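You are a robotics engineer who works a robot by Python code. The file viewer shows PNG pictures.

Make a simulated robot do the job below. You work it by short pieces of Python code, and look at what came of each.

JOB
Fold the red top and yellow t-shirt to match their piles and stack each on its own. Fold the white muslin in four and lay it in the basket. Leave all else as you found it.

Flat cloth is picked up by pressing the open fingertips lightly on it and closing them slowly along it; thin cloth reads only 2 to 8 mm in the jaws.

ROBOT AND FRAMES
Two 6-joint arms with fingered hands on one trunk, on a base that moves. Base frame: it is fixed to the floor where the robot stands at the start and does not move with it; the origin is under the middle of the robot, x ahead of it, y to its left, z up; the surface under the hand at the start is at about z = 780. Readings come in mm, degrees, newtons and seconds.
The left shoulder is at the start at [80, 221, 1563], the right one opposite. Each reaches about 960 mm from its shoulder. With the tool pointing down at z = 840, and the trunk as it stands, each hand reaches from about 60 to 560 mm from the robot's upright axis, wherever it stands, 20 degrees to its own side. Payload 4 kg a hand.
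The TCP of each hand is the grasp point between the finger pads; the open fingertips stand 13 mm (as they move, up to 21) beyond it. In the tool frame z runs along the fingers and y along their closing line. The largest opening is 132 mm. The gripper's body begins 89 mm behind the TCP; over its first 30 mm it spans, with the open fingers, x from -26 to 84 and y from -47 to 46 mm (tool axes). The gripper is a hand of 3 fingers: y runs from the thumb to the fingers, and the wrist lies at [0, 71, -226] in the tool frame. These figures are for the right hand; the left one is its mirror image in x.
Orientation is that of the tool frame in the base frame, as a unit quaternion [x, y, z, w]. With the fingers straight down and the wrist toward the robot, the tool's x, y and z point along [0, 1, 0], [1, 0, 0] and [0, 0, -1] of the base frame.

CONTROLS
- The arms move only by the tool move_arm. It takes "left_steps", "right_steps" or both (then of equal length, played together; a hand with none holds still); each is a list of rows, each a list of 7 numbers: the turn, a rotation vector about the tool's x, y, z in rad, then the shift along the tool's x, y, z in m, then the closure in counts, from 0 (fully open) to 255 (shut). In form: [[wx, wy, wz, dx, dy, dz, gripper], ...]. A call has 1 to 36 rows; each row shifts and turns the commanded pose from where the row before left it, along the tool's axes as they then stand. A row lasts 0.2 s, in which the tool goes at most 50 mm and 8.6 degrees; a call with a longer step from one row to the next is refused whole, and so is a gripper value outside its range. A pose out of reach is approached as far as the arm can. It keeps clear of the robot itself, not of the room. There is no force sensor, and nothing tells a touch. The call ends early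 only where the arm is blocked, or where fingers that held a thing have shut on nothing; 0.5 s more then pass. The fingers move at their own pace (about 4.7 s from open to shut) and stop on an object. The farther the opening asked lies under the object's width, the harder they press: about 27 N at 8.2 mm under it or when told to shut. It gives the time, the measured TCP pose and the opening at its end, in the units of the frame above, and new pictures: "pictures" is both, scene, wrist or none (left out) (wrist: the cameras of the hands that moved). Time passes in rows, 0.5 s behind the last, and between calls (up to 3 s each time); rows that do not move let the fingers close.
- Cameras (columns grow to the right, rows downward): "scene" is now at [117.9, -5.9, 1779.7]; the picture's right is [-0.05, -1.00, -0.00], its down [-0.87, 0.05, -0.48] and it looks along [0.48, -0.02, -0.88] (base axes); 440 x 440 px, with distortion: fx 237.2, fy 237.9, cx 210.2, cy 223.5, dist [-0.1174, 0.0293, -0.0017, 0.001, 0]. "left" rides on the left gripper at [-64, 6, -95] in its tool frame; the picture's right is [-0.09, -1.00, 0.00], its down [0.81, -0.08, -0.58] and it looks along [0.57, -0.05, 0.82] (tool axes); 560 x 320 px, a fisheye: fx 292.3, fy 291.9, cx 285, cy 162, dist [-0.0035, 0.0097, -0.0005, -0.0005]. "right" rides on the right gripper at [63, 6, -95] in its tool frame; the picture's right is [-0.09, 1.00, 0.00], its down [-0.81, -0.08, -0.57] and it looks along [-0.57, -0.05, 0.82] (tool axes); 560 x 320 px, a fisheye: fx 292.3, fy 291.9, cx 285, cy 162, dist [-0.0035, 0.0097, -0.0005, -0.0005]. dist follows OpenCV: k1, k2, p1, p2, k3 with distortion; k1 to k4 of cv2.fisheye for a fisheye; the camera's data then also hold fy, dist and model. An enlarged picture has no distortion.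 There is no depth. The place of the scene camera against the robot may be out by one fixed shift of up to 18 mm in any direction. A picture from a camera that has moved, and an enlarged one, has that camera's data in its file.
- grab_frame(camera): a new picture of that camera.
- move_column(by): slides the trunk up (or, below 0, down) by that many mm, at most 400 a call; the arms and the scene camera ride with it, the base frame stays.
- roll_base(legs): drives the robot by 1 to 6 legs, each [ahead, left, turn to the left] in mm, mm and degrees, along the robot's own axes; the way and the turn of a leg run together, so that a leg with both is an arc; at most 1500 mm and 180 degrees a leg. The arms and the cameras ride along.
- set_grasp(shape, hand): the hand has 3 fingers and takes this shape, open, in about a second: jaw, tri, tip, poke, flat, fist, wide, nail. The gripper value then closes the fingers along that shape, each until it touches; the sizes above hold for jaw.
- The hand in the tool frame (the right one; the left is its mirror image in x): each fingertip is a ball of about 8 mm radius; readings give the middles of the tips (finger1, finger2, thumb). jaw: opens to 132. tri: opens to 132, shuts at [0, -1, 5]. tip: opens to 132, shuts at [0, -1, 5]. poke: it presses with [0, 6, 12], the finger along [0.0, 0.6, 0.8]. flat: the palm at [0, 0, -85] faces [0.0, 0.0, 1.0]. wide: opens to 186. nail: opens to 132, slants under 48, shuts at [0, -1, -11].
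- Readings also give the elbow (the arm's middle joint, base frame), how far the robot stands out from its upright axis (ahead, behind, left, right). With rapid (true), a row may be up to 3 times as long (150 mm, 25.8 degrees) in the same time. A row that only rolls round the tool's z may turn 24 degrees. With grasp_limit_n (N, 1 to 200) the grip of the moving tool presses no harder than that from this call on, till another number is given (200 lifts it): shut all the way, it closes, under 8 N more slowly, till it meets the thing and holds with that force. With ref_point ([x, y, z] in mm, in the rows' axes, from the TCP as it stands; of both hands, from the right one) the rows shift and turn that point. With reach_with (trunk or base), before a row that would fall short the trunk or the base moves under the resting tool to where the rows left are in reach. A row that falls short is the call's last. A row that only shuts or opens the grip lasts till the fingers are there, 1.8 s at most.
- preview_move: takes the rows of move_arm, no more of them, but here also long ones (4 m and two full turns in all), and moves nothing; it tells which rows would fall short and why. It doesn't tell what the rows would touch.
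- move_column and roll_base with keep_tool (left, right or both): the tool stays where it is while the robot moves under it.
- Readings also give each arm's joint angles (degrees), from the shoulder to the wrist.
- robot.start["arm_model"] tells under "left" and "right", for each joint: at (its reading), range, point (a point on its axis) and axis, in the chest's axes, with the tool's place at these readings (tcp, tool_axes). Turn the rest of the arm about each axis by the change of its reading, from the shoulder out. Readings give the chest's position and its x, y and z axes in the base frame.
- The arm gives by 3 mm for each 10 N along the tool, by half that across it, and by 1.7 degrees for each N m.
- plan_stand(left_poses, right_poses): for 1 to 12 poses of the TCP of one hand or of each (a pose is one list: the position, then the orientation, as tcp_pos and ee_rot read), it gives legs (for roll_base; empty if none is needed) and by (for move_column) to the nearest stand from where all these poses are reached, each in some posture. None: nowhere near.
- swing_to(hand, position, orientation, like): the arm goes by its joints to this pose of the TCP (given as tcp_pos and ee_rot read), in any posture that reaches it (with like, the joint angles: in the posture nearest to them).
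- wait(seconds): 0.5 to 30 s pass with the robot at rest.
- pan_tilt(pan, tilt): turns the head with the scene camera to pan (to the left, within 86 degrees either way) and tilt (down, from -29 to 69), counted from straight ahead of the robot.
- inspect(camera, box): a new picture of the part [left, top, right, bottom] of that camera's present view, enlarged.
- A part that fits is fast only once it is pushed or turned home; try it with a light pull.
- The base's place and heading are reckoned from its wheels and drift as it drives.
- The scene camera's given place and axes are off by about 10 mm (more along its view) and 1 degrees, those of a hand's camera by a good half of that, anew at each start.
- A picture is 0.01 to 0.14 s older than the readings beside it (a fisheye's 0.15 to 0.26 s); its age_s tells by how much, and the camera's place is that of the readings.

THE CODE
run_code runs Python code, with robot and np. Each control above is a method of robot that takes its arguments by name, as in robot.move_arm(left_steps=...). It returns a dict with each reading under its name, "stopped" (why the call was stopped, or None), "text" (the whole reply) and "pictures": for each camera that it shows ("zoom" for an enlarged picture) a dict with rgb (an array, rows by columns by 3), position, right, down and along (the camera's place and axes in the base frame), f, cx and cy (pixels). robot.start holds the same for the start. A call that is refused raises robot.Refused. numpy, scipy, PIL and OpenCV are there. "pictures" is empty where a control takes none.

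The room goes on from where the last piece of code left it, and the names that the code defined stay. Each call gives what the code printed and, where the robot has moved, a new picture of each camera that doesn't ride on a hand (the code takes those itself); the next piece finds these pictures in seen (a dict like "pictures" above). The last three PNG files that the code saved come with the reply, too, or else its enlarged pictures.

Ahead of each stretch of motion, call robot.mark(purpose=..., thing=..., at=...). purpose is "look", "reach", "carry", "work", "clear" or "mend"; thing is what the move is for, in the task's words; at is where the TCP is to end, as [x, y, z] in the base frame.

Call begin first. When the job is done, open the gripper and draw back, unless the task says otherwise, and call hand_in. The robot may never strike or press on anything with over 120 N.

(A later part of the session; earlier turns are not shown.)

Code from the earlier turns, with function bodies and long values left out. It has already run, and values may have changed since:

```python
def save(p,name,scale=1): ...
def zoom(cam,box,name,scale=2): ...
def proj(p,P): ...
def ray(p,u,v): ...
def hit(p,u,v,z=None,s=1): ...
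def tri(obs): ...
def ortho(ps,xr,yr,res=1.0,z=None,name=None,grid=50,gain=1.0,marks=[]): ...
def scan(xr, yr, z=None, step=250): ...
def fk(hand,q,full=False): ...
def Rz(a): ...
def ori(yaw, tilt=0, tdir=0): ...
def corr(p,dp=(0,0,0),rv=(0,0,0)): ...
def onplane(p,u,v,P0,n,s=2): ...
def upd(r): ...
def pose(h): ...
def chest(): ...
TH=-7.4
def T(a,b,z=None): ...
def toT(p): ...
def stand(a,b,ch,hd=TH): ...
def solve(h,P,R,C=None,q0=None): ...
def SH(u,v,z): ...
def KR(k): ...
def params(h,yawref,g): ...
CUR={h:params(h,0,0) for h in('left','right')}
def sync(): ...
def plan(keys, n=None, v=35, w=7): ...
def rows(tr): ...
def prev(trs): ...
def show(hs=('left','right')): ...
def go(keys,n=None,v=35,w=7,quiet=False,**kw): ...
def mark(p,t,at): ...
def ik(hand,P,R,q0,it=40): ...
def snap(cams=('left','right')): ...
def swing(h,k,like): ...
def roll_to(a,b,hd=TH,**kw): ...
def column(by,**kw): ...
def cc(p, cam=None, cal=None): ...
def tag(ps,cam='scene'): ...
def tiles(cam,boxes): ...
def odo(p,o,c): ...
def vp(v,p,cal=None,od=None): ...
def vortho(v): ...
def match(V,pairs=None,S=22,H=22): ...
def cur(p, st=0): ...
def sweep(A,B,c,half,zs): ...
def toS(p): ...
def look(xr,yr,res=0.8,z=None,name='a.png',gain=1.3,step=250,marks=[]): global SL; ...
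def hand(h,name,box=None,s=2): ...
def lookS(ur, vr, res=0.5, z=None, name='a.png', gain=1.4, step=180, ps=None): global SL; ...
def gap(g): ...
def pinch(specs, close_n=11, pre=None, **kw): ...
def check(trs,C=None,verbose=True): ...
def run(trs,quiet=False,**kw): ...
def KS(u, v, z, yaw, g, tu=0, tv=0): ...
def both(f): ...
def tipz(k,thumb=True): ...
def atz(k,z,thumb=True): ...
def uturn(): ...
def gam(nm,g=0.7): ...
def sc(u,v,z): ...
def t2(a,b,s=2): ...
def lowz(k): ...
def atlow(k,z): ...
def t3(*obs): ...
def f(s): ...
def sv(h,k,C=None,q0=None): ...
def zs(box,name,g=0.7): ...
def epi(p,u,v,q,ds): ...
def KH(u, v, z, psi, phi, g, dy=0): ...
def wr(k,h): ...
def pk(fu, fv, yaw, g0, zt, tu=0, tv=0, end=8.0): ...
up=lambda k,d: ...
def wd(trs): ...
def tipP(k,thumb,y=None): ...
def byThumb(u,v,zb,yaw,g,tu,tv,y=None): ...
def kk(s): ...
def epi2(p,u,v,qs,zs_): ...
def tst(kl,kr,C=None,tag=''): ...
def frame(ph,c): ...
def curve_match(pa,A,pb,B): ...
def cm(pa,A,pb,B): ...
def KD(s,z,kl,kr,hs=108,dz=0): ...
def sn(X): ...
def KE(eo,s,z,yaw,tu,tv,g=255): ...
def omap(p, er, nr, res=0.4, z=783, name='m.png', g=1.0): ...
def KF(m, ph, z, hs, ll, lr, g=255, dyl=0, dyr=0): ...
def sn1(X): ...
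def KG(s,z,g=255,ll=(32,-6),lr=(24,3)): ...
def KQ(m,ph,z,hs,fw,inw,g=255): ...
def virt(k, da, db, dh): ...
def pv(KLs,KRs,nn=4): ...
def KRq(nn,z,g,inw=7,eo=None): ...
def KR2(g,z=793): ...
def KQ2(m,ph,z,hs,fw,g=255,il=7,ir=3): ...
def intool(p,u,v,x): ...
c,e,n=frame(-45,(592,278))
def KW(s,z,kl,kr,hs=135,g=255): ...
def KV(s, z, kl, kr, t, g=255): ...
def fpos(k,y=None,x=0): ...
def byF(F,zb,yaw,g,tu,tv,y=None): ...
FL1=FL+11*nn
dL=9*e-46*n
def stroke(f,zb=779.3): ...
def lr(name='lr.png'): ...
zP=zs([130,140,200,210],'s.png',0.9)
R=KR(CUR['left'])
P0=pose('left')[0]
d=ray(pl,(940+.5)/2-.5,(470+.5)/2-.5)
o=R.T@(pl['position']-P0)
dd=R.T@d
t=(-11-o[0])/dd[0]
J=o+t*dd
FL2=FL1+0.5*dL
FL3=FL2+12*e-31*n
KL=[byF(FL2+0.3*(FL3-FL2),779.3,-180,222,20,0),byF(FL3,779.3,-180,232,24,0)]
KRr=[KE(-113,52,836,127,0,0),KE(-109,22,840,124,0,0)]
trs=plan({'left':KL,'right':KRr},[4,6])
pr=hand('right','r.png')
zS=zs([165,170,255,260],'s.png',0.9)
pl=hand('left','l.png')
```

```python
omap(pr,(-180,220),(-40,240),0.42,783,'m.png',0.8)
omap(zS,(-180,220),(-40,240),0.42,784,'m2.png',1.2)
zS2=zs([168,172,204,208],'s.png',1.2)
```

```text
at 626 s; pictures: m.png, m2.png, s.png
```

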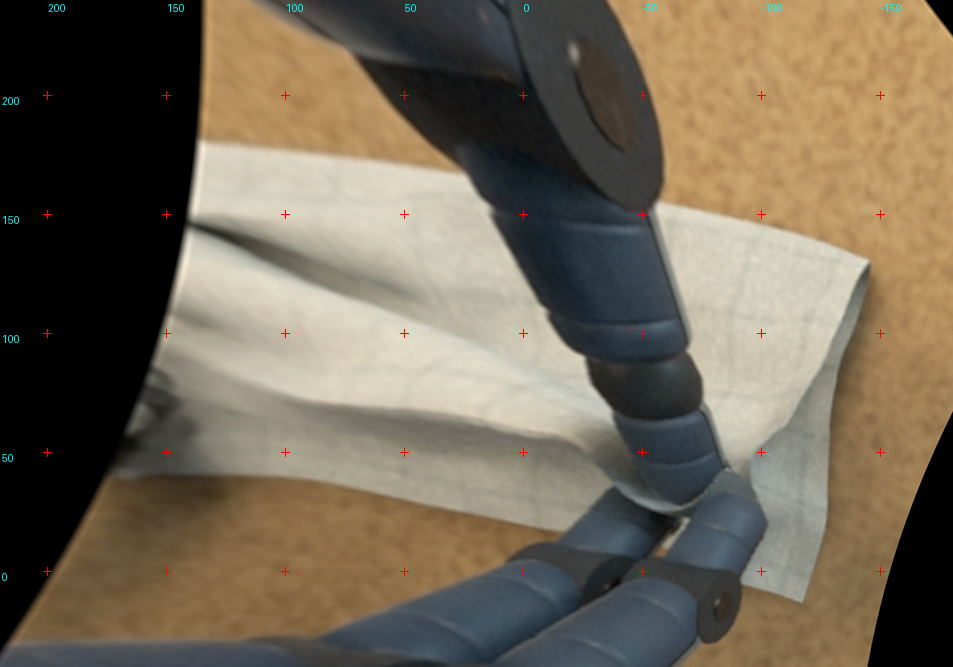

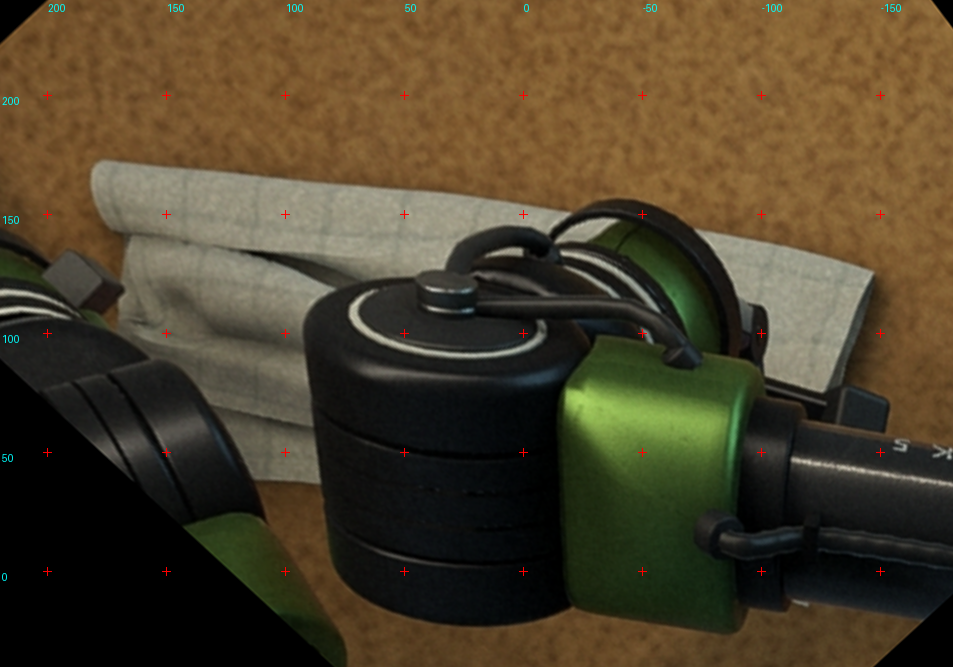

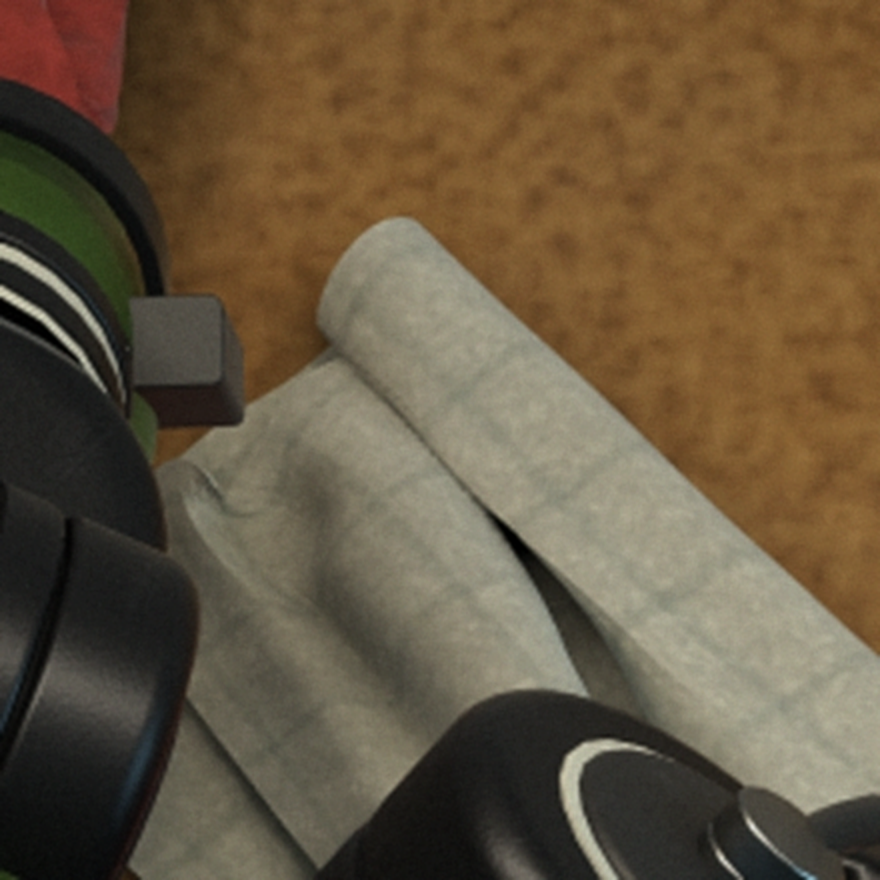

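```python
kl=KE(158,157,794,-53,0,0,180)
for st in[(76,208,1410,0),(200,208,1410,0),(250,208,1450,0),(280,208,1450,0),(280,150,1450,0),(280,150,1500,0),(280,250,1450,-15),(250,300,1450,-25)]:
    C=stand(*st[:3],TH+st[3])
    for yr in(127,-53):
        tst(kl,KE(-120,108,794,yr,0,0,180),C,str(st)+str(yr))
```

```text
(76, 208, 1410, 0)127 l q[-16, 55, 10, -22, -87, -31] e74.1 w[858.0, 222.0],1020 | r q[-26, 7, 85, -39, -85, -100] e0.0 w[541.0, 174.0],1020 320
(76, 208, 1410, 0)-53 l q[-16, 55, 10, -22, -87, -31] e74.1 w[858.0, 222.0],1020 | r q[-9, 15, 75, 37, -108, 68] e0.0 w[626.0, 60.0],1020 282
(200, 208, 1410, 0)127 l q[-20, 51, 13, -21, -98, -30] e4.3 w[858.0, 222.0],1020 | r q[-35, -10, 103, -40, -92, -94] e0.0 w[541.0, 174.0],1020 320
(200, 208, 1410, 0)-53 l q[-20, 51, 13, -21, -98, -30] e4.3 w[858.0, 222.0],1020 | r q[-12, -4, 98, 38, -109, 73] e0.1 w[626.0, 60.0],1020 282
(250, 208, 1450, 0)127 l q[-22, 38, 30, -20, -103, -30] e0.0 w[858.0, 222.0],1020 | r q[-41, -15, 101, -40, -90, -84] e0.0 w[541.0, 174.0],1020 320
(250, 208, 1450, 0)-53 l q[-22, 38, 30, -20, -103, -30] e0.0 w[858.0, 222.0],1020 | r q[-14, -11, 98, 37, -102, 70] e0.1 w[626.0, 60.0],1020 282
(280, 208, 1450, 0)127 l q[-23, 29, 46, -20, -110, -31] e0.0 w[858.0, 222.0],1020 | r q[-46, -18, 104, -39, -92, -81] e0.1 w[541.0, 174.0],1020 320
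(280, 208, 1450, 0)-53 l q[-23, 29, 46, -20, -110, -31] e0.0 w[858.0, 222.0],1020 | r q[-15, -16, 102, 38, -101, 71] e0.1 w[626.0, 60.0],1020 282
(280, 150, 1450, 0)127 l q[-17, 25, 53, -24, -111, -38] e0.1 w[858.0, 222.0],1020 | r q[-54, -11, 98, -38, -98, -75] e0.0 w[541.0, 174.0],1020 320
(280, 150, 1450, 0)-53 l q[-17, 25, 53, -24, -111, -38] e0.1 w[858.0, 222.0],1020 | r q[-26, -13, 99, 39, -95, 80] e0.0 w[626.0, 60.0],1020 282
(280, 150, 1500, 0)127 l q[-17, 31, 34, -23, -99, -33] e0.2 w[858.0, 222.0],1020 | r q[-54, -10, 88, -38, -92, -70] e0.1 w[541.0, 174.0],1020 320
(280, 150, 1500, 0)-53 l q[-17, 31, 34, -23, -99, -33] e0.2 w[858.0, 222.0],1020 | r q[-26, -11, 89, 39, -88, 74] e0.0 w[626.0, 60.0],1020 282
(280, 250, 1450, -15)127 l q[-11, 20, 60, -19, -115, -30] e6.8 w[858.0, 222.0],1020 | r q[-48, -14, 101, -40, -85, -91] e0.0 w[541.0, 174.0],1020 320
(280, 250, 1450, -15)-53 l q[-11, 20, 60, -19, -115, -30] e6.8 w[858.0, 222.0],1020 | r q[-23, -8, 95, 36, -106, 65] e0.0 w[626.0, 60.0],1020 282
(250, 300, 1450, -25)127 l q[-4, 22, 57, -17, -115, -27] e6.1 w[858.0, 222.0],1020 | r q[-44, -8, 95, -39, -76, -102] e0.0 w[541.0, 174.0],1020 320
(250, 300, 1450, -25)-53 l q[-4, 22, 57, -17, -115, -27] e6.1 w[858.0, 222.0],1020 | r q[-24, 3, 84, 33, -110, 57] e0.1 w[626.0, 60.0],1020 282
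at 626 s; pictures: none, as the robot has not moved
```

```python
FR3=c-108*e+2*n
yw=124; uR=-np.array([np.cos(np.radians(yw)),np.sin(np.radians(yw))])
K=[KE(-110,6,822,yw,0,0),KE(-110,-1,804,yw,0,0),byF(FR3,780,yw,255,*(0.5*uR),5.7)]
K+=[byF(FR3,779.8,yw,g,*(0.3*uR)) for g in(255,215,172)]+[byF(FR3,779.8,yw,172,*(0.3*uR))]
trs=plan({'right':K},[3,3,3,1,5,5,1]); print(check(trs),wd(trs))
mark('work','white muslin',K[-1])
run(trs)
pr=hand('right','r.png'); 
zS=zs([165,170,255,260],'s.png',0.9)
omap(pr,(-180,220),(-40,240),0.42,783,'m.png',0.8)
```

```text
right 21 rows; min [ -40.    6.   86.  -41. -100.  -94.] max [-36.   6.  94. -40. -93. -87.] maxstep 1.0 bad []
True [176. 175. 173. 171. 169. 167. 166. 163. 161. 159. 159. 159. 160. 160. 160. 160. 160. 160. 161. 161. 161. 161.]
right pos [551.2, 107.2, 794.8] cmd [551.7 105.6 793.  116.6   0.1  -0.3 172. ] w 42.8 tips [[11.9, 28.2, 5.7], [-11.7, 28.1, 5.1], [-0.8, -29.6, 4.3]] q [-36.9, 5.3, 0.0, 87.8, -40.4, -94.2, -89.7]
base [101.6, 197.1, -7.4] chest [106.4, 195.8, 1409.9] t 631.2
at 631 s; pictures: scene, r.png, s.png, m.png
```

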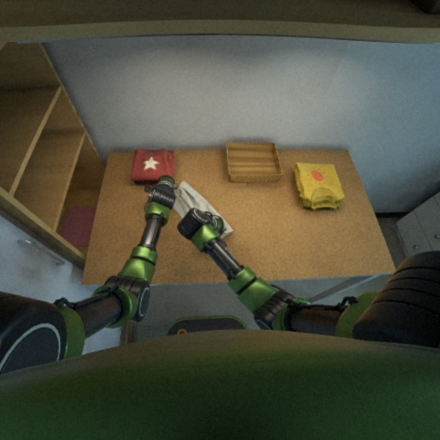

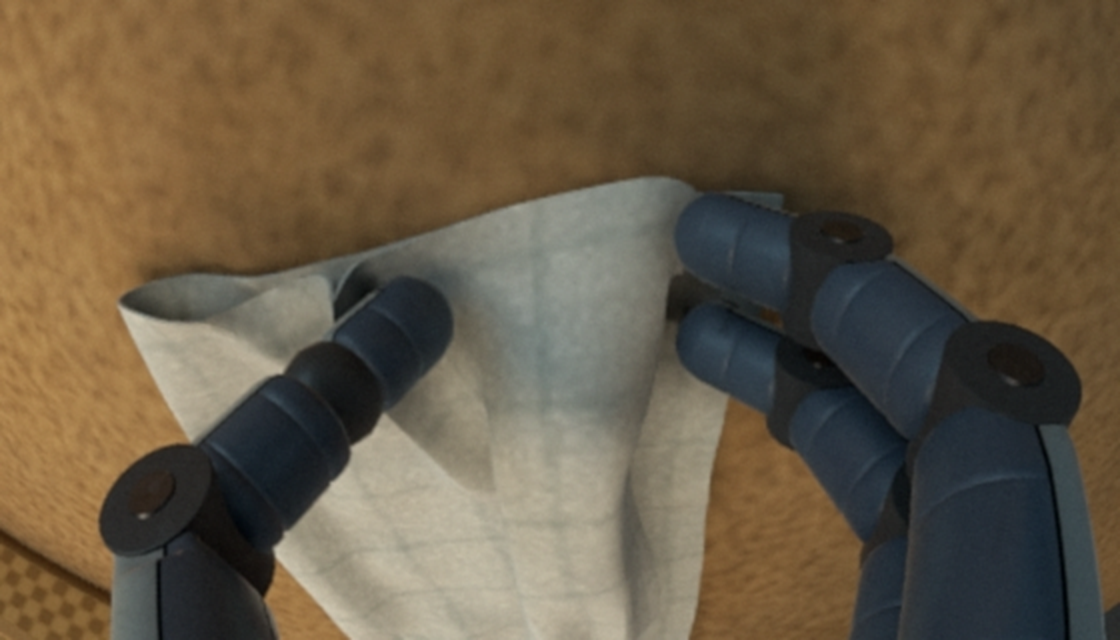

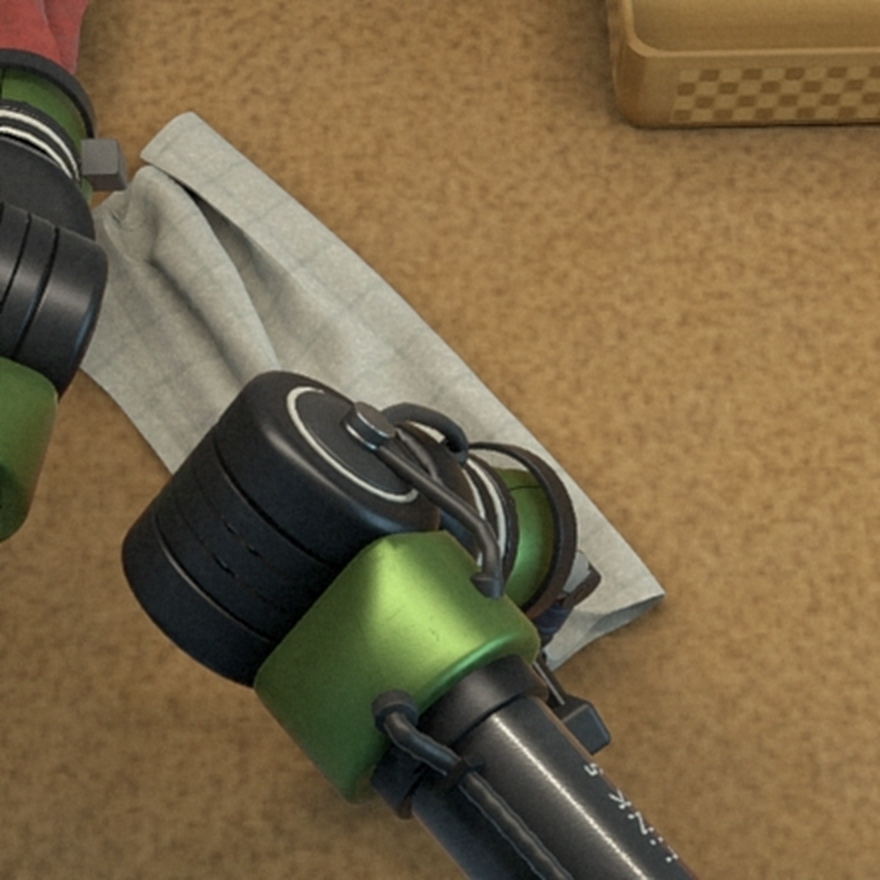

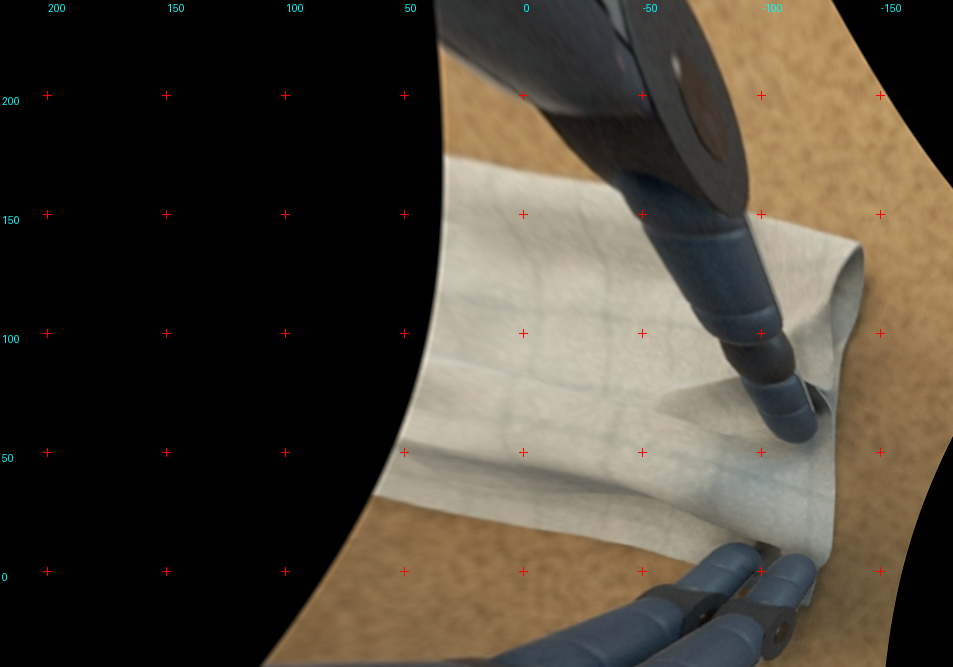

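```python
pl=hand('left','l2.png')
omap(pl,(40,230),(10,200),0.25,784,'m.png',0.8)
zS2=zs([168,172,213,217],'s.png',1.2)
omap(zS2,(40,230),(10,200),0.25,786,'m2.png',1.2)
zr=hand('right','r.png',[220,180,400,320],1); gam('r.png',1.3)
```

```text
at 631 s; pictures: s.png, m2.png, r.png
```

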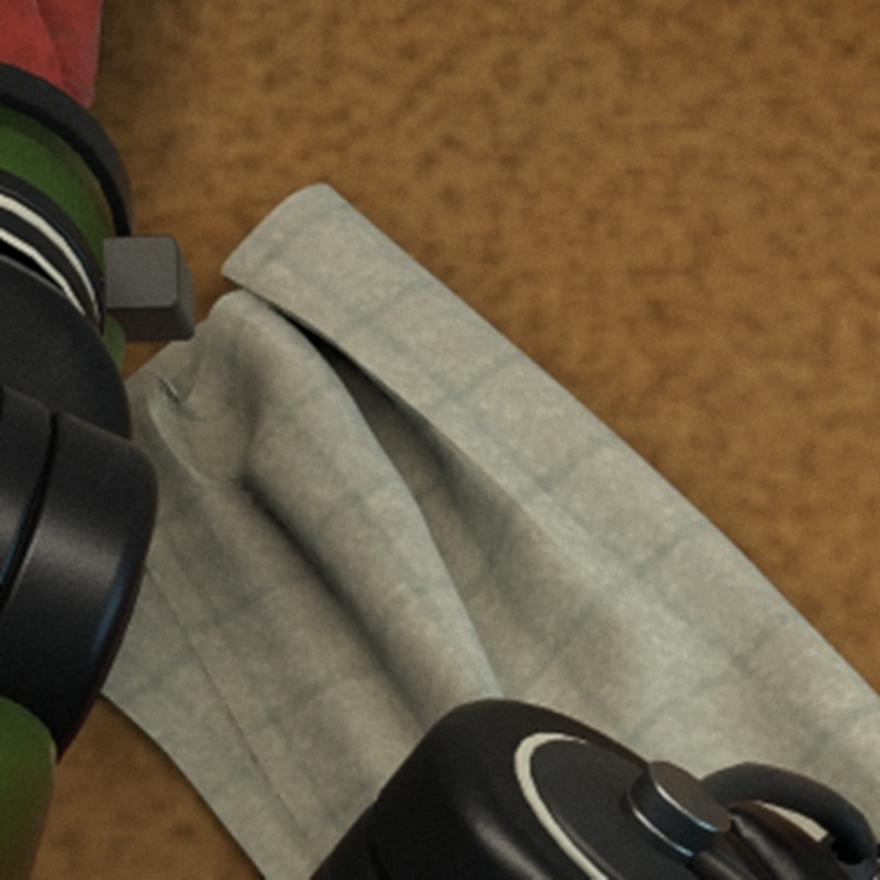

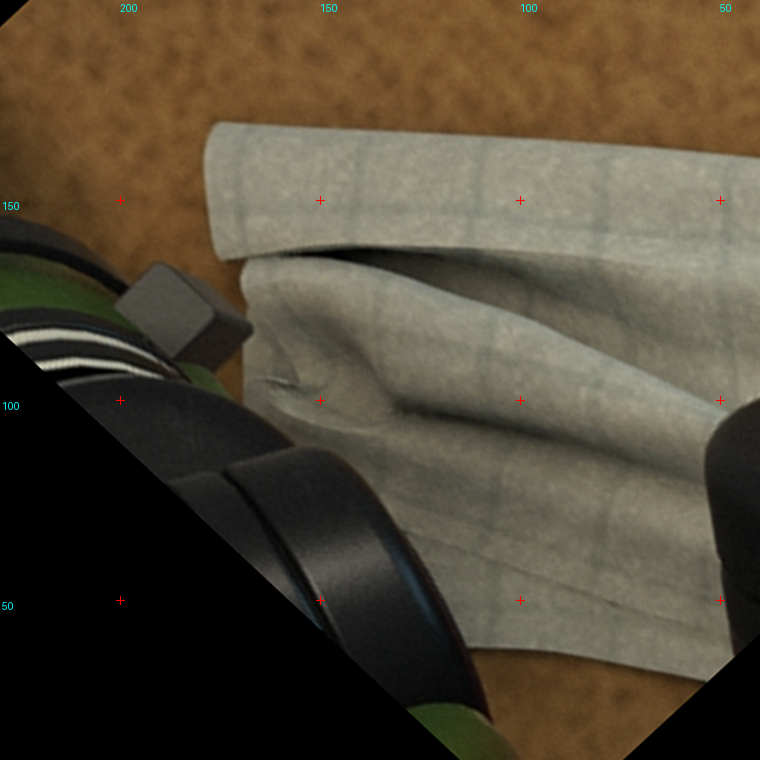

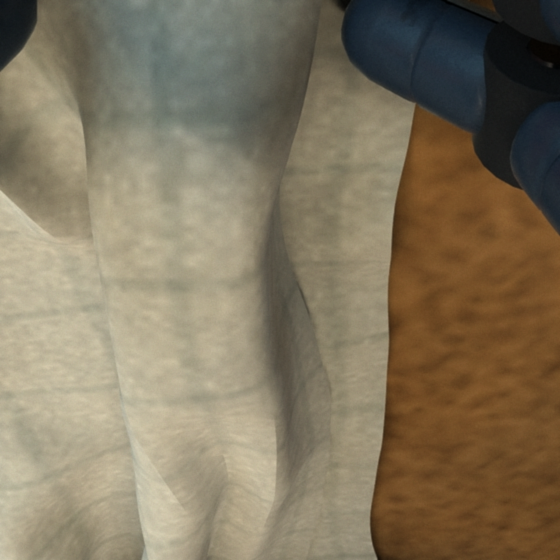

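```python
def byF1(F,zb,yaw,g,tu,tv,x):
    k=KS(F[0],F[1],800,yaw,g,tu,tv); k[:3]+=SH(F[0],F[1],zb+8)-fpos(k,None,x); return k
Fi=toS(fpos(CUR['left'],None,12)); print(sn(fpos(CUR['left'],None,12)))
Fi2=Fi-17*n-2*e
KL=[CUR['left'].copy(),byF1(Fi,779.3,-180,232,22,11,12),byF1(Fi2,779.3,-180,232,20,11,12),byF1(Fi2+2*n,797,-180,232,19,9,12),byF1(c+135*e+125*n,815,-172,232,18,3,12),byF1(c+133*e+153*n,801,-165,232,18,0,12)]
r0=CUR['right']
KRr=[up(r0,24),KE(-128,62,850,135,3,0,178),KE(-150,115,868,155,6,0,180),KE(-158,145,872,168,8,0,180),KE(-162,175,874,182,10,0,180),KE(-163,185,875,190,10,0,180)]
trs=plan({'left':KL,'right':KRr},[3,3,4,2,4,3]); print(check(trs),wd(trs))
print([sn(fpos(KL[-1],None,x)) for x in(-12,12)], toS(KL[-1]))
```

```text
[150.0, 79.0, 787.0]
left 19 rows; min [ -18.   14.   55.  -46.  -38. -151.] max [ -11.   27.   73.  -28.  -22. -120.] maxstep 9.0 bad []
right 19 rows; min [ -36.   -6.   87.  -41.  -96. -172.] max [ -9.   6. 111.  -7. -54. -90.] maxstep 9.0 bad [(16, 1, 110, -55, -172), (17, 12, 110, -55, -172), (18, 21, 110, -54, -172), (19, 28, 110, -54, -172)]
False [161. 163. 166. 169. 174. 181. 193. 206. 220. 235. 250. 267. 282. 291. 293. 292. 293. 297. 300. 303.]
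[[145.0, 132.0, 807.0], [133.0, 153.0, 809.0]] [802.6 279.1]
at 631 s; pictures: none, as the robot has not moved
```

```python
for st in[(76,208,1410,0),(76,208,1470,0),(280,-32,1410,13.3),(280,-32,1410,20),(200,50,1410,15),(280,-32,1470,13.3)]:
    C=stand(*st[:3],TH+st[3])
    kl=KE(24,68,794,127,0,0,180)
    for yr in(214,37,-53):
        tst(kl if yr==214 else None,KE(12,150,794,yr,0,0,180),C,str(st)+str(yr))
```

```text
(76, 208, 1410, 0)214 l q[-15, 15, 75, 27, -59, 135] e0.0 w[614.0, 304.0],1020 | r q[-17, 22, 65, 14, -49, 158] e0.0 w[648.0, 141.0],1020 166
(76, 208, 1410, 0)37 r q[-21, 54, 10, -11, -99, -15] e27.0 w[763.0, 223.0],1020 
(76, 208, 1410, 0)-53 r q[-13, 52, 12, 36, -83, 55] e1.6 w[749.0, 124.0],1020 
(76, 208, 1470, 0)214 l q[-15, 17, 61, 31, -50, 128] e0.0 w[614.0, 304.0],1020 | r q[-17, 25, 49, 18, -37, 152] e0.1 w[648.0, 141.0],1020 166
(76, 208, 1470, 0)37 r q[-21, 49, 10, -10, -91, -13] e49.6 w[763.0, 223.0],1020 
(76, 208, 1470, 0)-53 r q[-13, 46, 15, 37, -77, 53] e26.7 w[749.0, 124.0],1020 
(280, -32, 1410, 13.3)214 l q[5, -9, 103, 38, -81, 107] e0.0 w[614.0, 304.0],1020 | r q[-44, 9, 83, -18, -56, -152] e0.2 w[648.0, 141.0],1020 166
(280, -32, 1410, 13.3)37 r q[-39, 37, 39, 11, -115, 16] e6.5 w[763.0, 223.0],1020 
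(280, -32, 1410, 13.3)-53 r q[-33, 17, 72, -140, 83, -84] e0.0 w[749.0, 124.0],1020 
(280, -32, 1410, 20)214 l q[-4, -5, 99, 38, -80, 109] e0.0 w[614.0, 304.0],1020 | r q[-38, 5, 88, -18, -57, -151] e0.1 w[648.0, 141.0],1020 166
(280, -32, 1410, 20)37 r q[-33, 34, 41, 11, -115, 18] e23.2 w[763.0, 223.0],1020 
(280, -32, 1410, 20)-53 r q[-27, 13, 78, -140, 84, -82] e0.2 w[749.0, 124.0],1020 
(200, 50, 1410, 15)214 l q[-12, 2, 91, 34, -72, 120] e0.1 w[614.0, 304.0],1020 | r q[-27, 6, 86, -6, -53, -170] e0.0 w[648.0, 141.0],1020 166
(200, 50, 1410, 15)37 r q[-25, 38, 35, 3, -115, 4] e16.3 w[763.0, 223.0],1020 
(200, 50, 1410, 15)-53 r q[-18, 18, 71, -140, 92, -94] e0.0 w[749.0, 124.0],1020 
(280, -32, 1470, 13.3)214 l q[5, -8, 92, 39, -73, 101] e0.1 w[614.0, 304.0],1020 | r q[-44, 11, 71, -20, -45, -147] e0.1 w[648.0, 141.0],1020 166
(280, -32, 1470, 13.3)37 r q[-39, 49, 6, 10, -93, 12] e6.3 w[763.0, 223.0],1020 
(280, -32, 1470, 13.3)-53 r q[-33, 20, 58, -139, 75, -91] e0.1 w[749.0, 124.0],1020
at 631 s; pictures: none, as the robot has not moved
```

```python
KRr=[up(r0,24),KE(-122,55,850,128,3,0,178),KE(-140,95,872,136,6,0,180),KE(-146,115,880,141,8,0,180),KE(-150,135,886,147,10,0,180),KE(-150,140,888,150,10,0,180)]
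trs=plan({'left':KL,'right':KRr},[3,3,4,2,4,3]); ok=check(trs); print(ok,wd(trs))
assert ok
mark('work','white muslin',KL[-1])
run(trs)
pr=hand('right','r.png'); pl=hand('left','l.png')
zS=zs([165,170,255,260],'s.png',0.9)
omap(zS,(-180,220),(-40,240),0.42,785,'m.png',1.2)
```

```text
left 19 rows; min [ -18.   14.   55.  -46.  -38. -151.] max [ -11.   27.   73.  -28.  -22. -120.] maxstep 9.0 bad []
right 19 rows; min [ -36.   -4.   87.  -42.  -97. -128.] max [-20.   6. 111. -34. -72. -90.] maxstep 3.0 bad []
True [161. 163. 166. 169. 171. 174. 181. 190. 200. 210. 220. 229. 238. 242. 243. 242. 243. 246. 251. 254.]
left pos [831.5, 174.9, 818.2] cmd [ 831.8  173.4  817.  -172.4   17.9   -2.3  232. ] w 13.3 tips [[-12.0, 13.6, 5.7], [11.9, 14.2, 5.1], [-0.4, -15.2, 4.0]] q [-18.1, 25.7, 0.0, 57.8, -43.0, -37.4, -121.3]
right pos [588.5, -1.9, 889.8] cmd [589.5  -3.  888.  142.6   9.9  -1.3 180. ] w 40.5 tips [[11.9, 28.2, 5.7], [-11.7, 28.1, 5.1], [0.0, -28.7, 3.9]] q [-20.9, -4.3, 0.0, 112.2, -34.8, -72.8, -127.7]
base [101.6, 197.1, -7.4] chest [107.2, 195.3, 1409.9] t 635.9
at 636 s; pictures: scene, l.png, s.png, m.png
```

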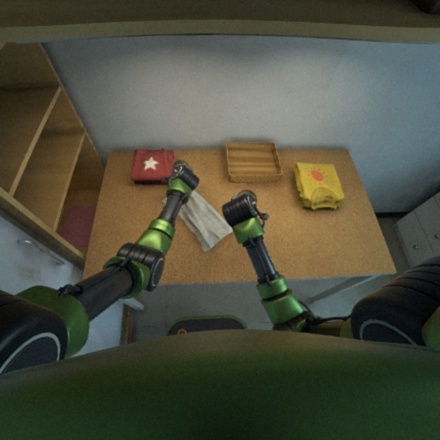

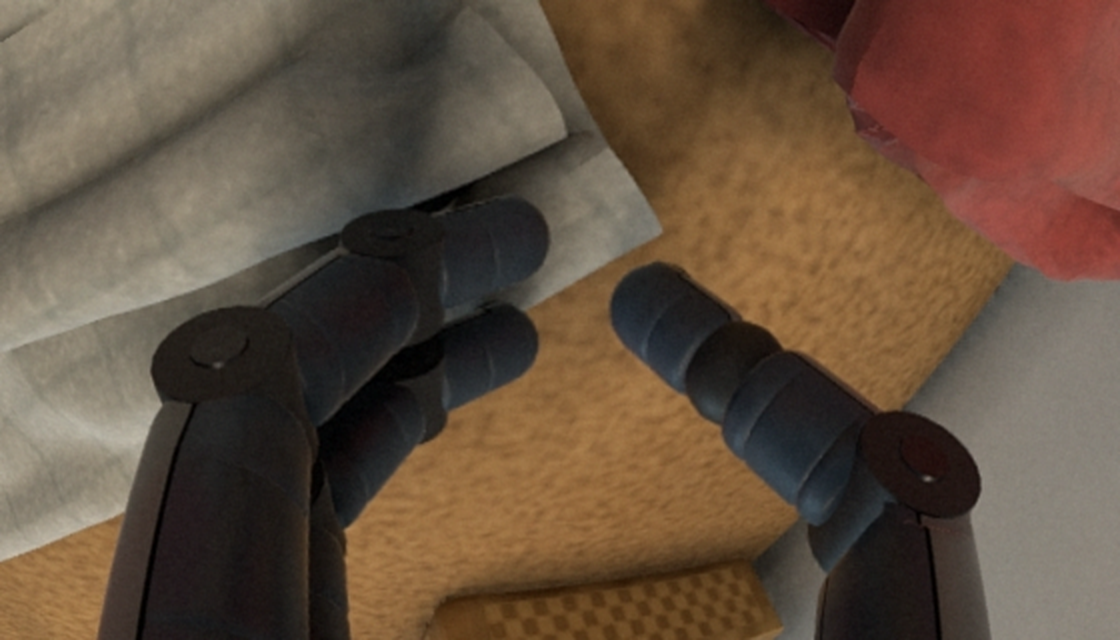

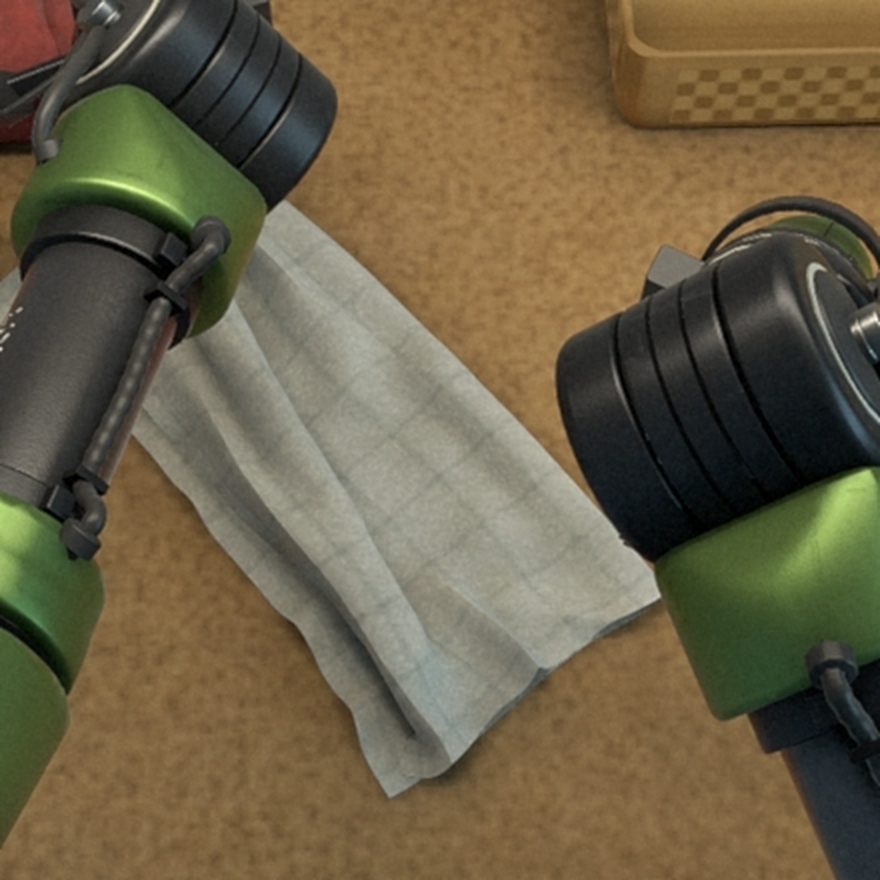

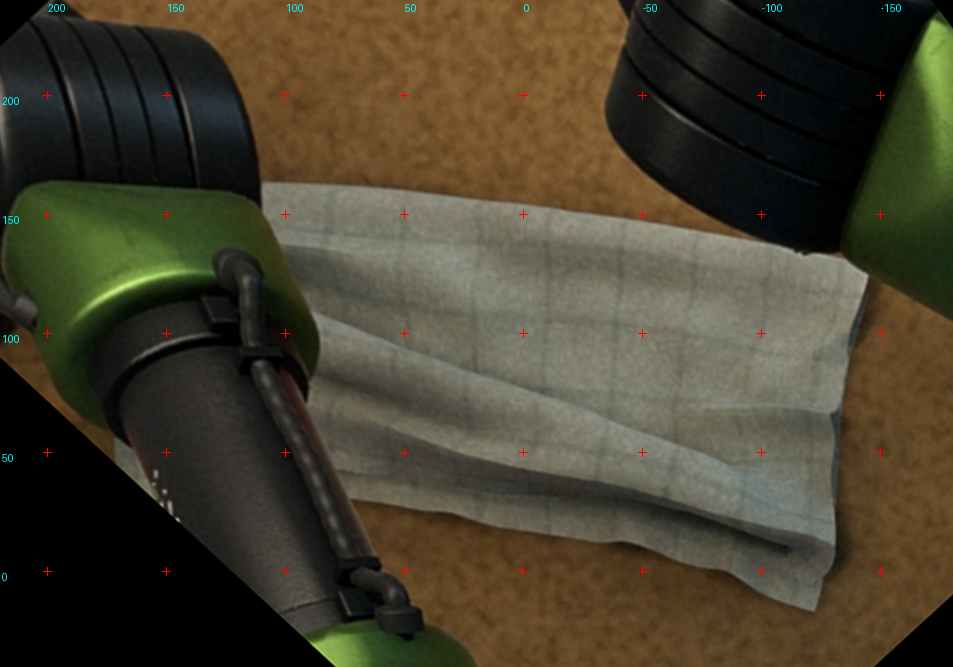

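```python
for z in(784,790,796):
    print(z,[sn(hit(pl,u,v,z,2)) for u,v in[(608,148),(662,232),(480,205),(530,305),(565,138),(340,232)]])
omap(pl,(40,230),(10,200),0.25,789,'m.png',0.8)
zl=hand('left','l.png',[180,0,360,180],1); gam('l.png',0.75)
```

```text
784 [[172.0, 137.0, 784.0], [176.0, 167.0, 784.0], [141.0, 134.0, 784.0], [138.0, 167.0, 784.0], [164.0, 130.0, 784.0], [113.0, 122.0, 784.0]]
790 [[171.0, 134.0, 790.0], [175.0, 162.0, 790.0], [142.0, 131.0, 790.0], [139.0, 162.0, 790.0], [164.0, 127.0, 790.0], [115.0, 119.0, 790.0]]
796 [[170.0, 130.0, 796.0], [174.0, 156.0, 796.0], [142.0, 127.0, 796.0], [140.0, 157.0, 796.0], [163.0, 124.0, 796.0], [117.0, 117.0, 796.0]]
at 636 s; pictures: m.png, l.png
```

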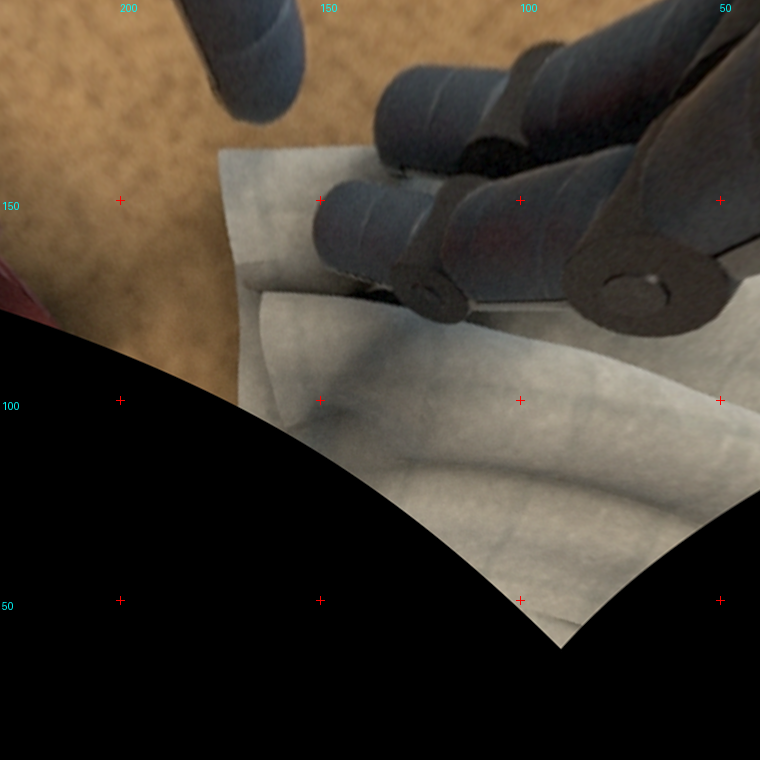

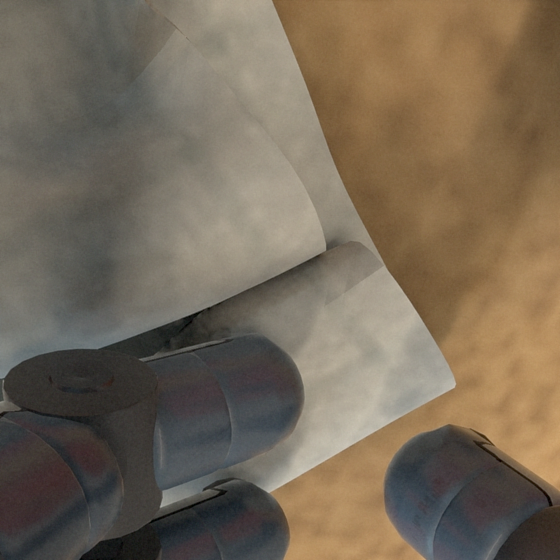

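```python
KL=[byF1(c+149*e+135*n,792,-168,232,18,-11,-12),byF1(c+150*e+143*n,780,-168,232,18,-14,-12),byF1(c+151*e+158*n,779.3,-168,232,18,-14,-12),byF1(c+152*e+176*n,779.3,-168,232,18,-14,-12)]
trs=plan({'left':KL},[3,3,4,4]); ok=check(trs); print(ok,wd(trs),[sn(fpos(KL[-1],None,x)) for x in(-12,12)],tipz(KL[-1]))
assert ok
mark('work','white muslin',KL[-1])
run(trs)
pl=hand('left','l.png')
zS=zs([165,170,255,260],'s.png',0.9)
omap(pl,(40,230),(10,220),0.25,785,'m.png',0.8)
```

```text
left 14 rows; min [ -18.   26.   38.  -44.  -37. -133.] max [ -13.   35.   57.  -22.  -19. -120.] maxstep 8.0 bad []
True [254. 263. 277. 288. 294. 299. 301. 301. 302. 302. 302. 303. 303. 304. 304.] [[152.0, 176.0, 787.0], [139.0, 195.0, 794.0]] 790.5638650837913
left pos [863.6, 145.6, 801.3] cmd [ 863.2  144.3  799.  -175.4   16.   -16.2  232. ] w 13.1 tips [[-13.1, 13.5, 4.8], [11.9, 14.2, 5.1], [-0.4, -15.2, 4.0]] q [-14.1, 33.6, 0.0, 41.3, -29.6, -21.0, -124.6]
base [101.6, 197.1, -7.4] chest [106.4, 195.5, 1409.9] t 639.3
at 639 s; pictures: scene, l.png, s.png, m.png
```

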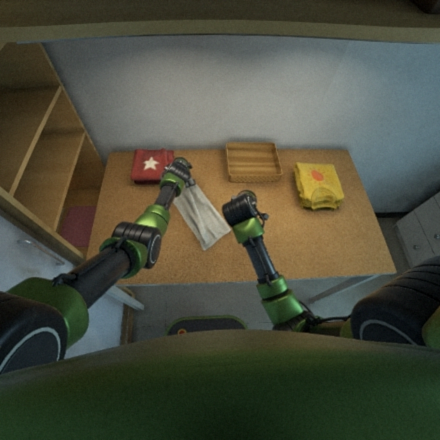

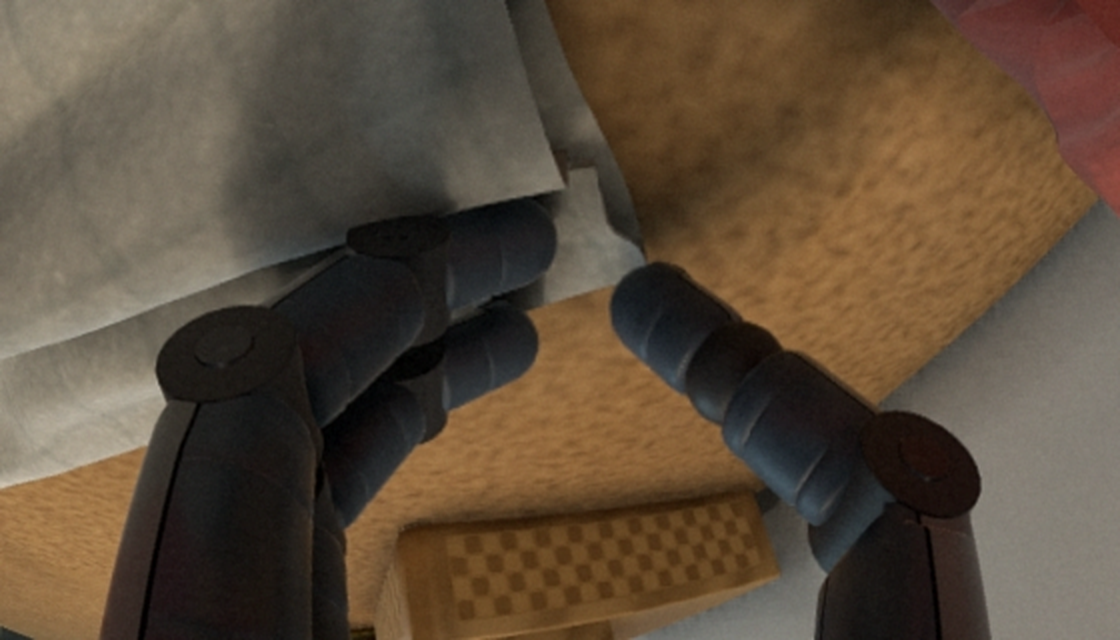

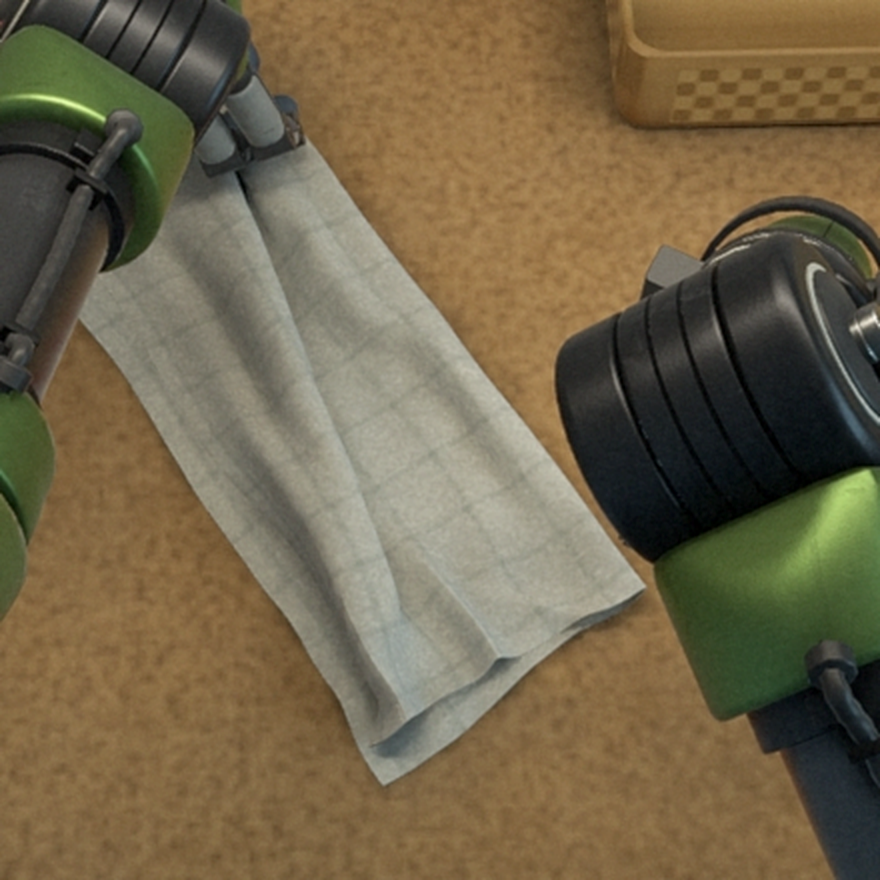

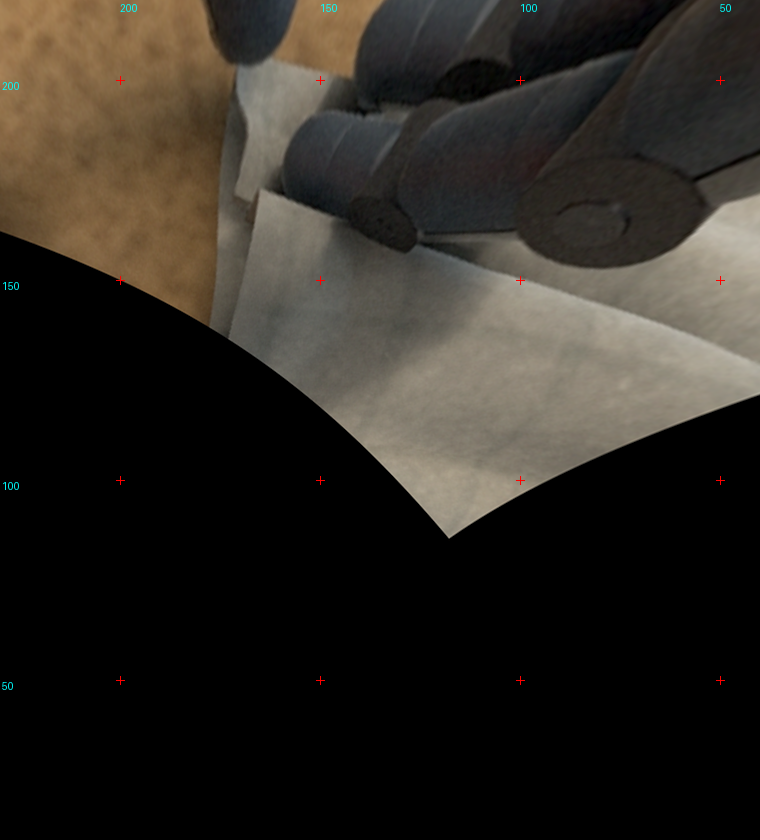

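```python
omap(zS,(-180,220),(-40,240),0.42,785,'m.png',1.3)
pr=hand('right','r.png'); 
omap(pr,(-180,220),(-40,240),0.42,785,'m2.png',0.9)
zl=hand('left','l.png',[220,0,380,160],1); gam('l.png',0.7)
```

```text
at 639 s; pictures: r.png, m2.png, l.png
```

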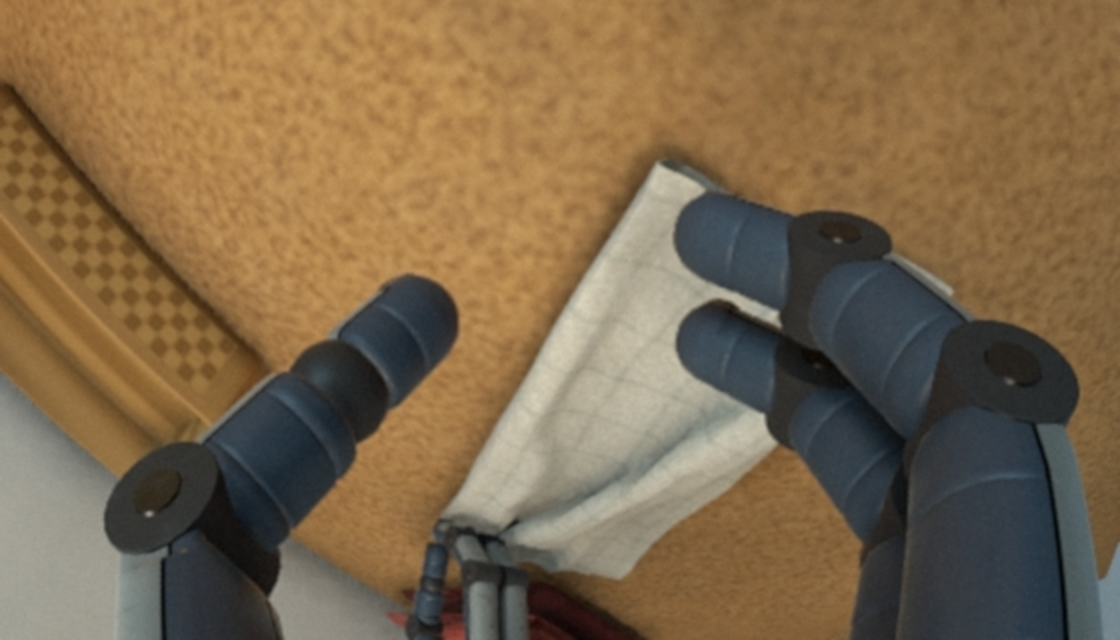

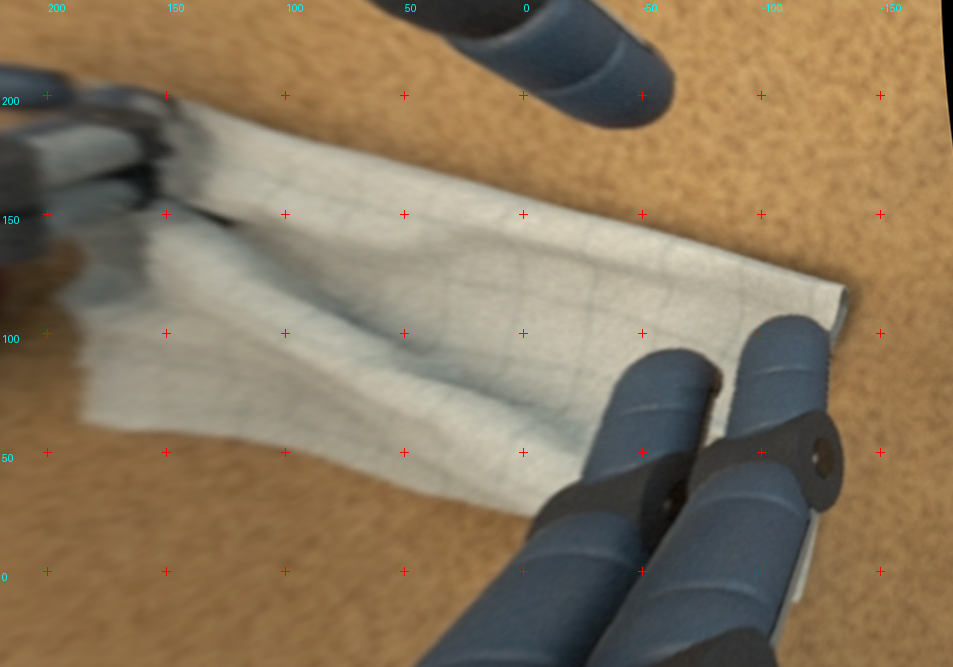

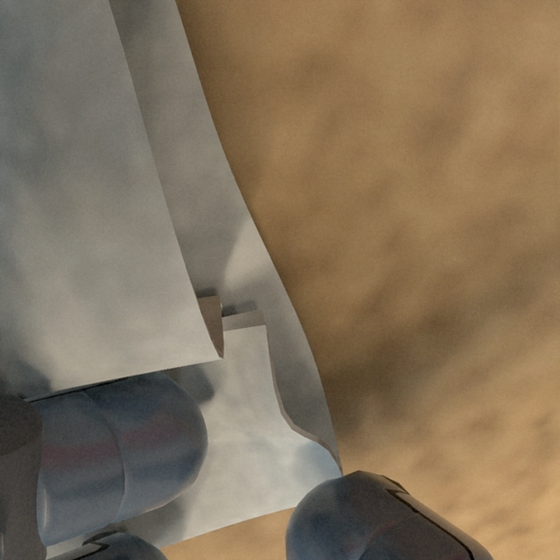

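```python
l0=CUR['left']; r0=CUR['right']
KL=[up(l0,22),KS(800,262,860,-148,215,22,-10),KS(720,300,890,-80,190,26,-5),KS(640,340,895,0,160,28,0),KS(560,365,895,70,130,20,0),KS(515,378,895,112,110,4,0)]
KRr=[r0.copy(),r0.copy(),KS(570,76,890,153,180,9,0),KS(550,82,892,158,180,7,0),KS(535,88,894,163,180,5,0),KS(526,92,895,166,180,4,0)]
trs=plan({'left':KL,'right':KRr},w=7.8); ok=check(trs); print(ok,wd(trs))
C=stand(280,-32,1410,TH+13.3)
for s_,g in[(100,95),(115,25),(55,185),(72,255)]:
    tst(KE(28,s_,794,121,0,0,g),None,C,str(s_))
tst(KE(28,72,794,121,0,0,255),KE(8,160,794,208,0,0,185),C)
```

```text
left 41 rows; min [ -21.   -8.   37.  -44. -115. -129.] max [  3.  36. 119.  41. -19. 115.] maxstep 11.0 bad [(18, 0, 87, -115, -28), (19, 6, 89, -115, -21), (20, 12, 91, -115, -15), (21, 16, 93, -115, -8), (22, 18, 95, -115, -1), (23, 19, 97, -115, 6), (24, 18, 99, -115, 13), (25, 16, 100, -115, 19), (26, 13, 102, -115, 26), (27, 10, 103, -115, 33), (28, 5, 105, -115, 39), (29, 0, 106, -115, 46)]
right 41 rows; min [ -23.   -9.  111.  -34.  -74. -144.] max [ -20.   -4.  119.  -25.  -72. -128.] maxstep 1.0 bad []
False [304. 297. 281. 256. 237. 225. 217. 211. 207. 205. 206. 207. 210. 212. 216. 220. 225. 230. 235. 241. 247. 253. 259. 265. 271. 277. 284. 291. 297. 304. 310.
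 315. 320. 325. 328. 331. 334. 336. 337. 337. 337. 336.]
100 l q[1, -5, 99, 38, -82, 106] e0.2 w[646.0, 288.0],1020 
115 l q[-1, -4, 98, 38, -81, 107] e0.0 w[656.0, 277.0],1020 
55 l q[8, -8, 102, 39, -87, 100] e0.1 w[614.0, 320.0],1020 
72 l q[5, -7, 101, 39, -85, 102] e0.1 w[626.0, 308.0],1020 
 l q[5, -7, 101, 39, -85, 102] e0.1 w[626.0, 308.0],1020 | r q[-43, 8, 84, -21, -58, -145] e0.0 w[648.0, 137.0],1020 172
at 639 s; pictures: none, as the robot has not moved
```

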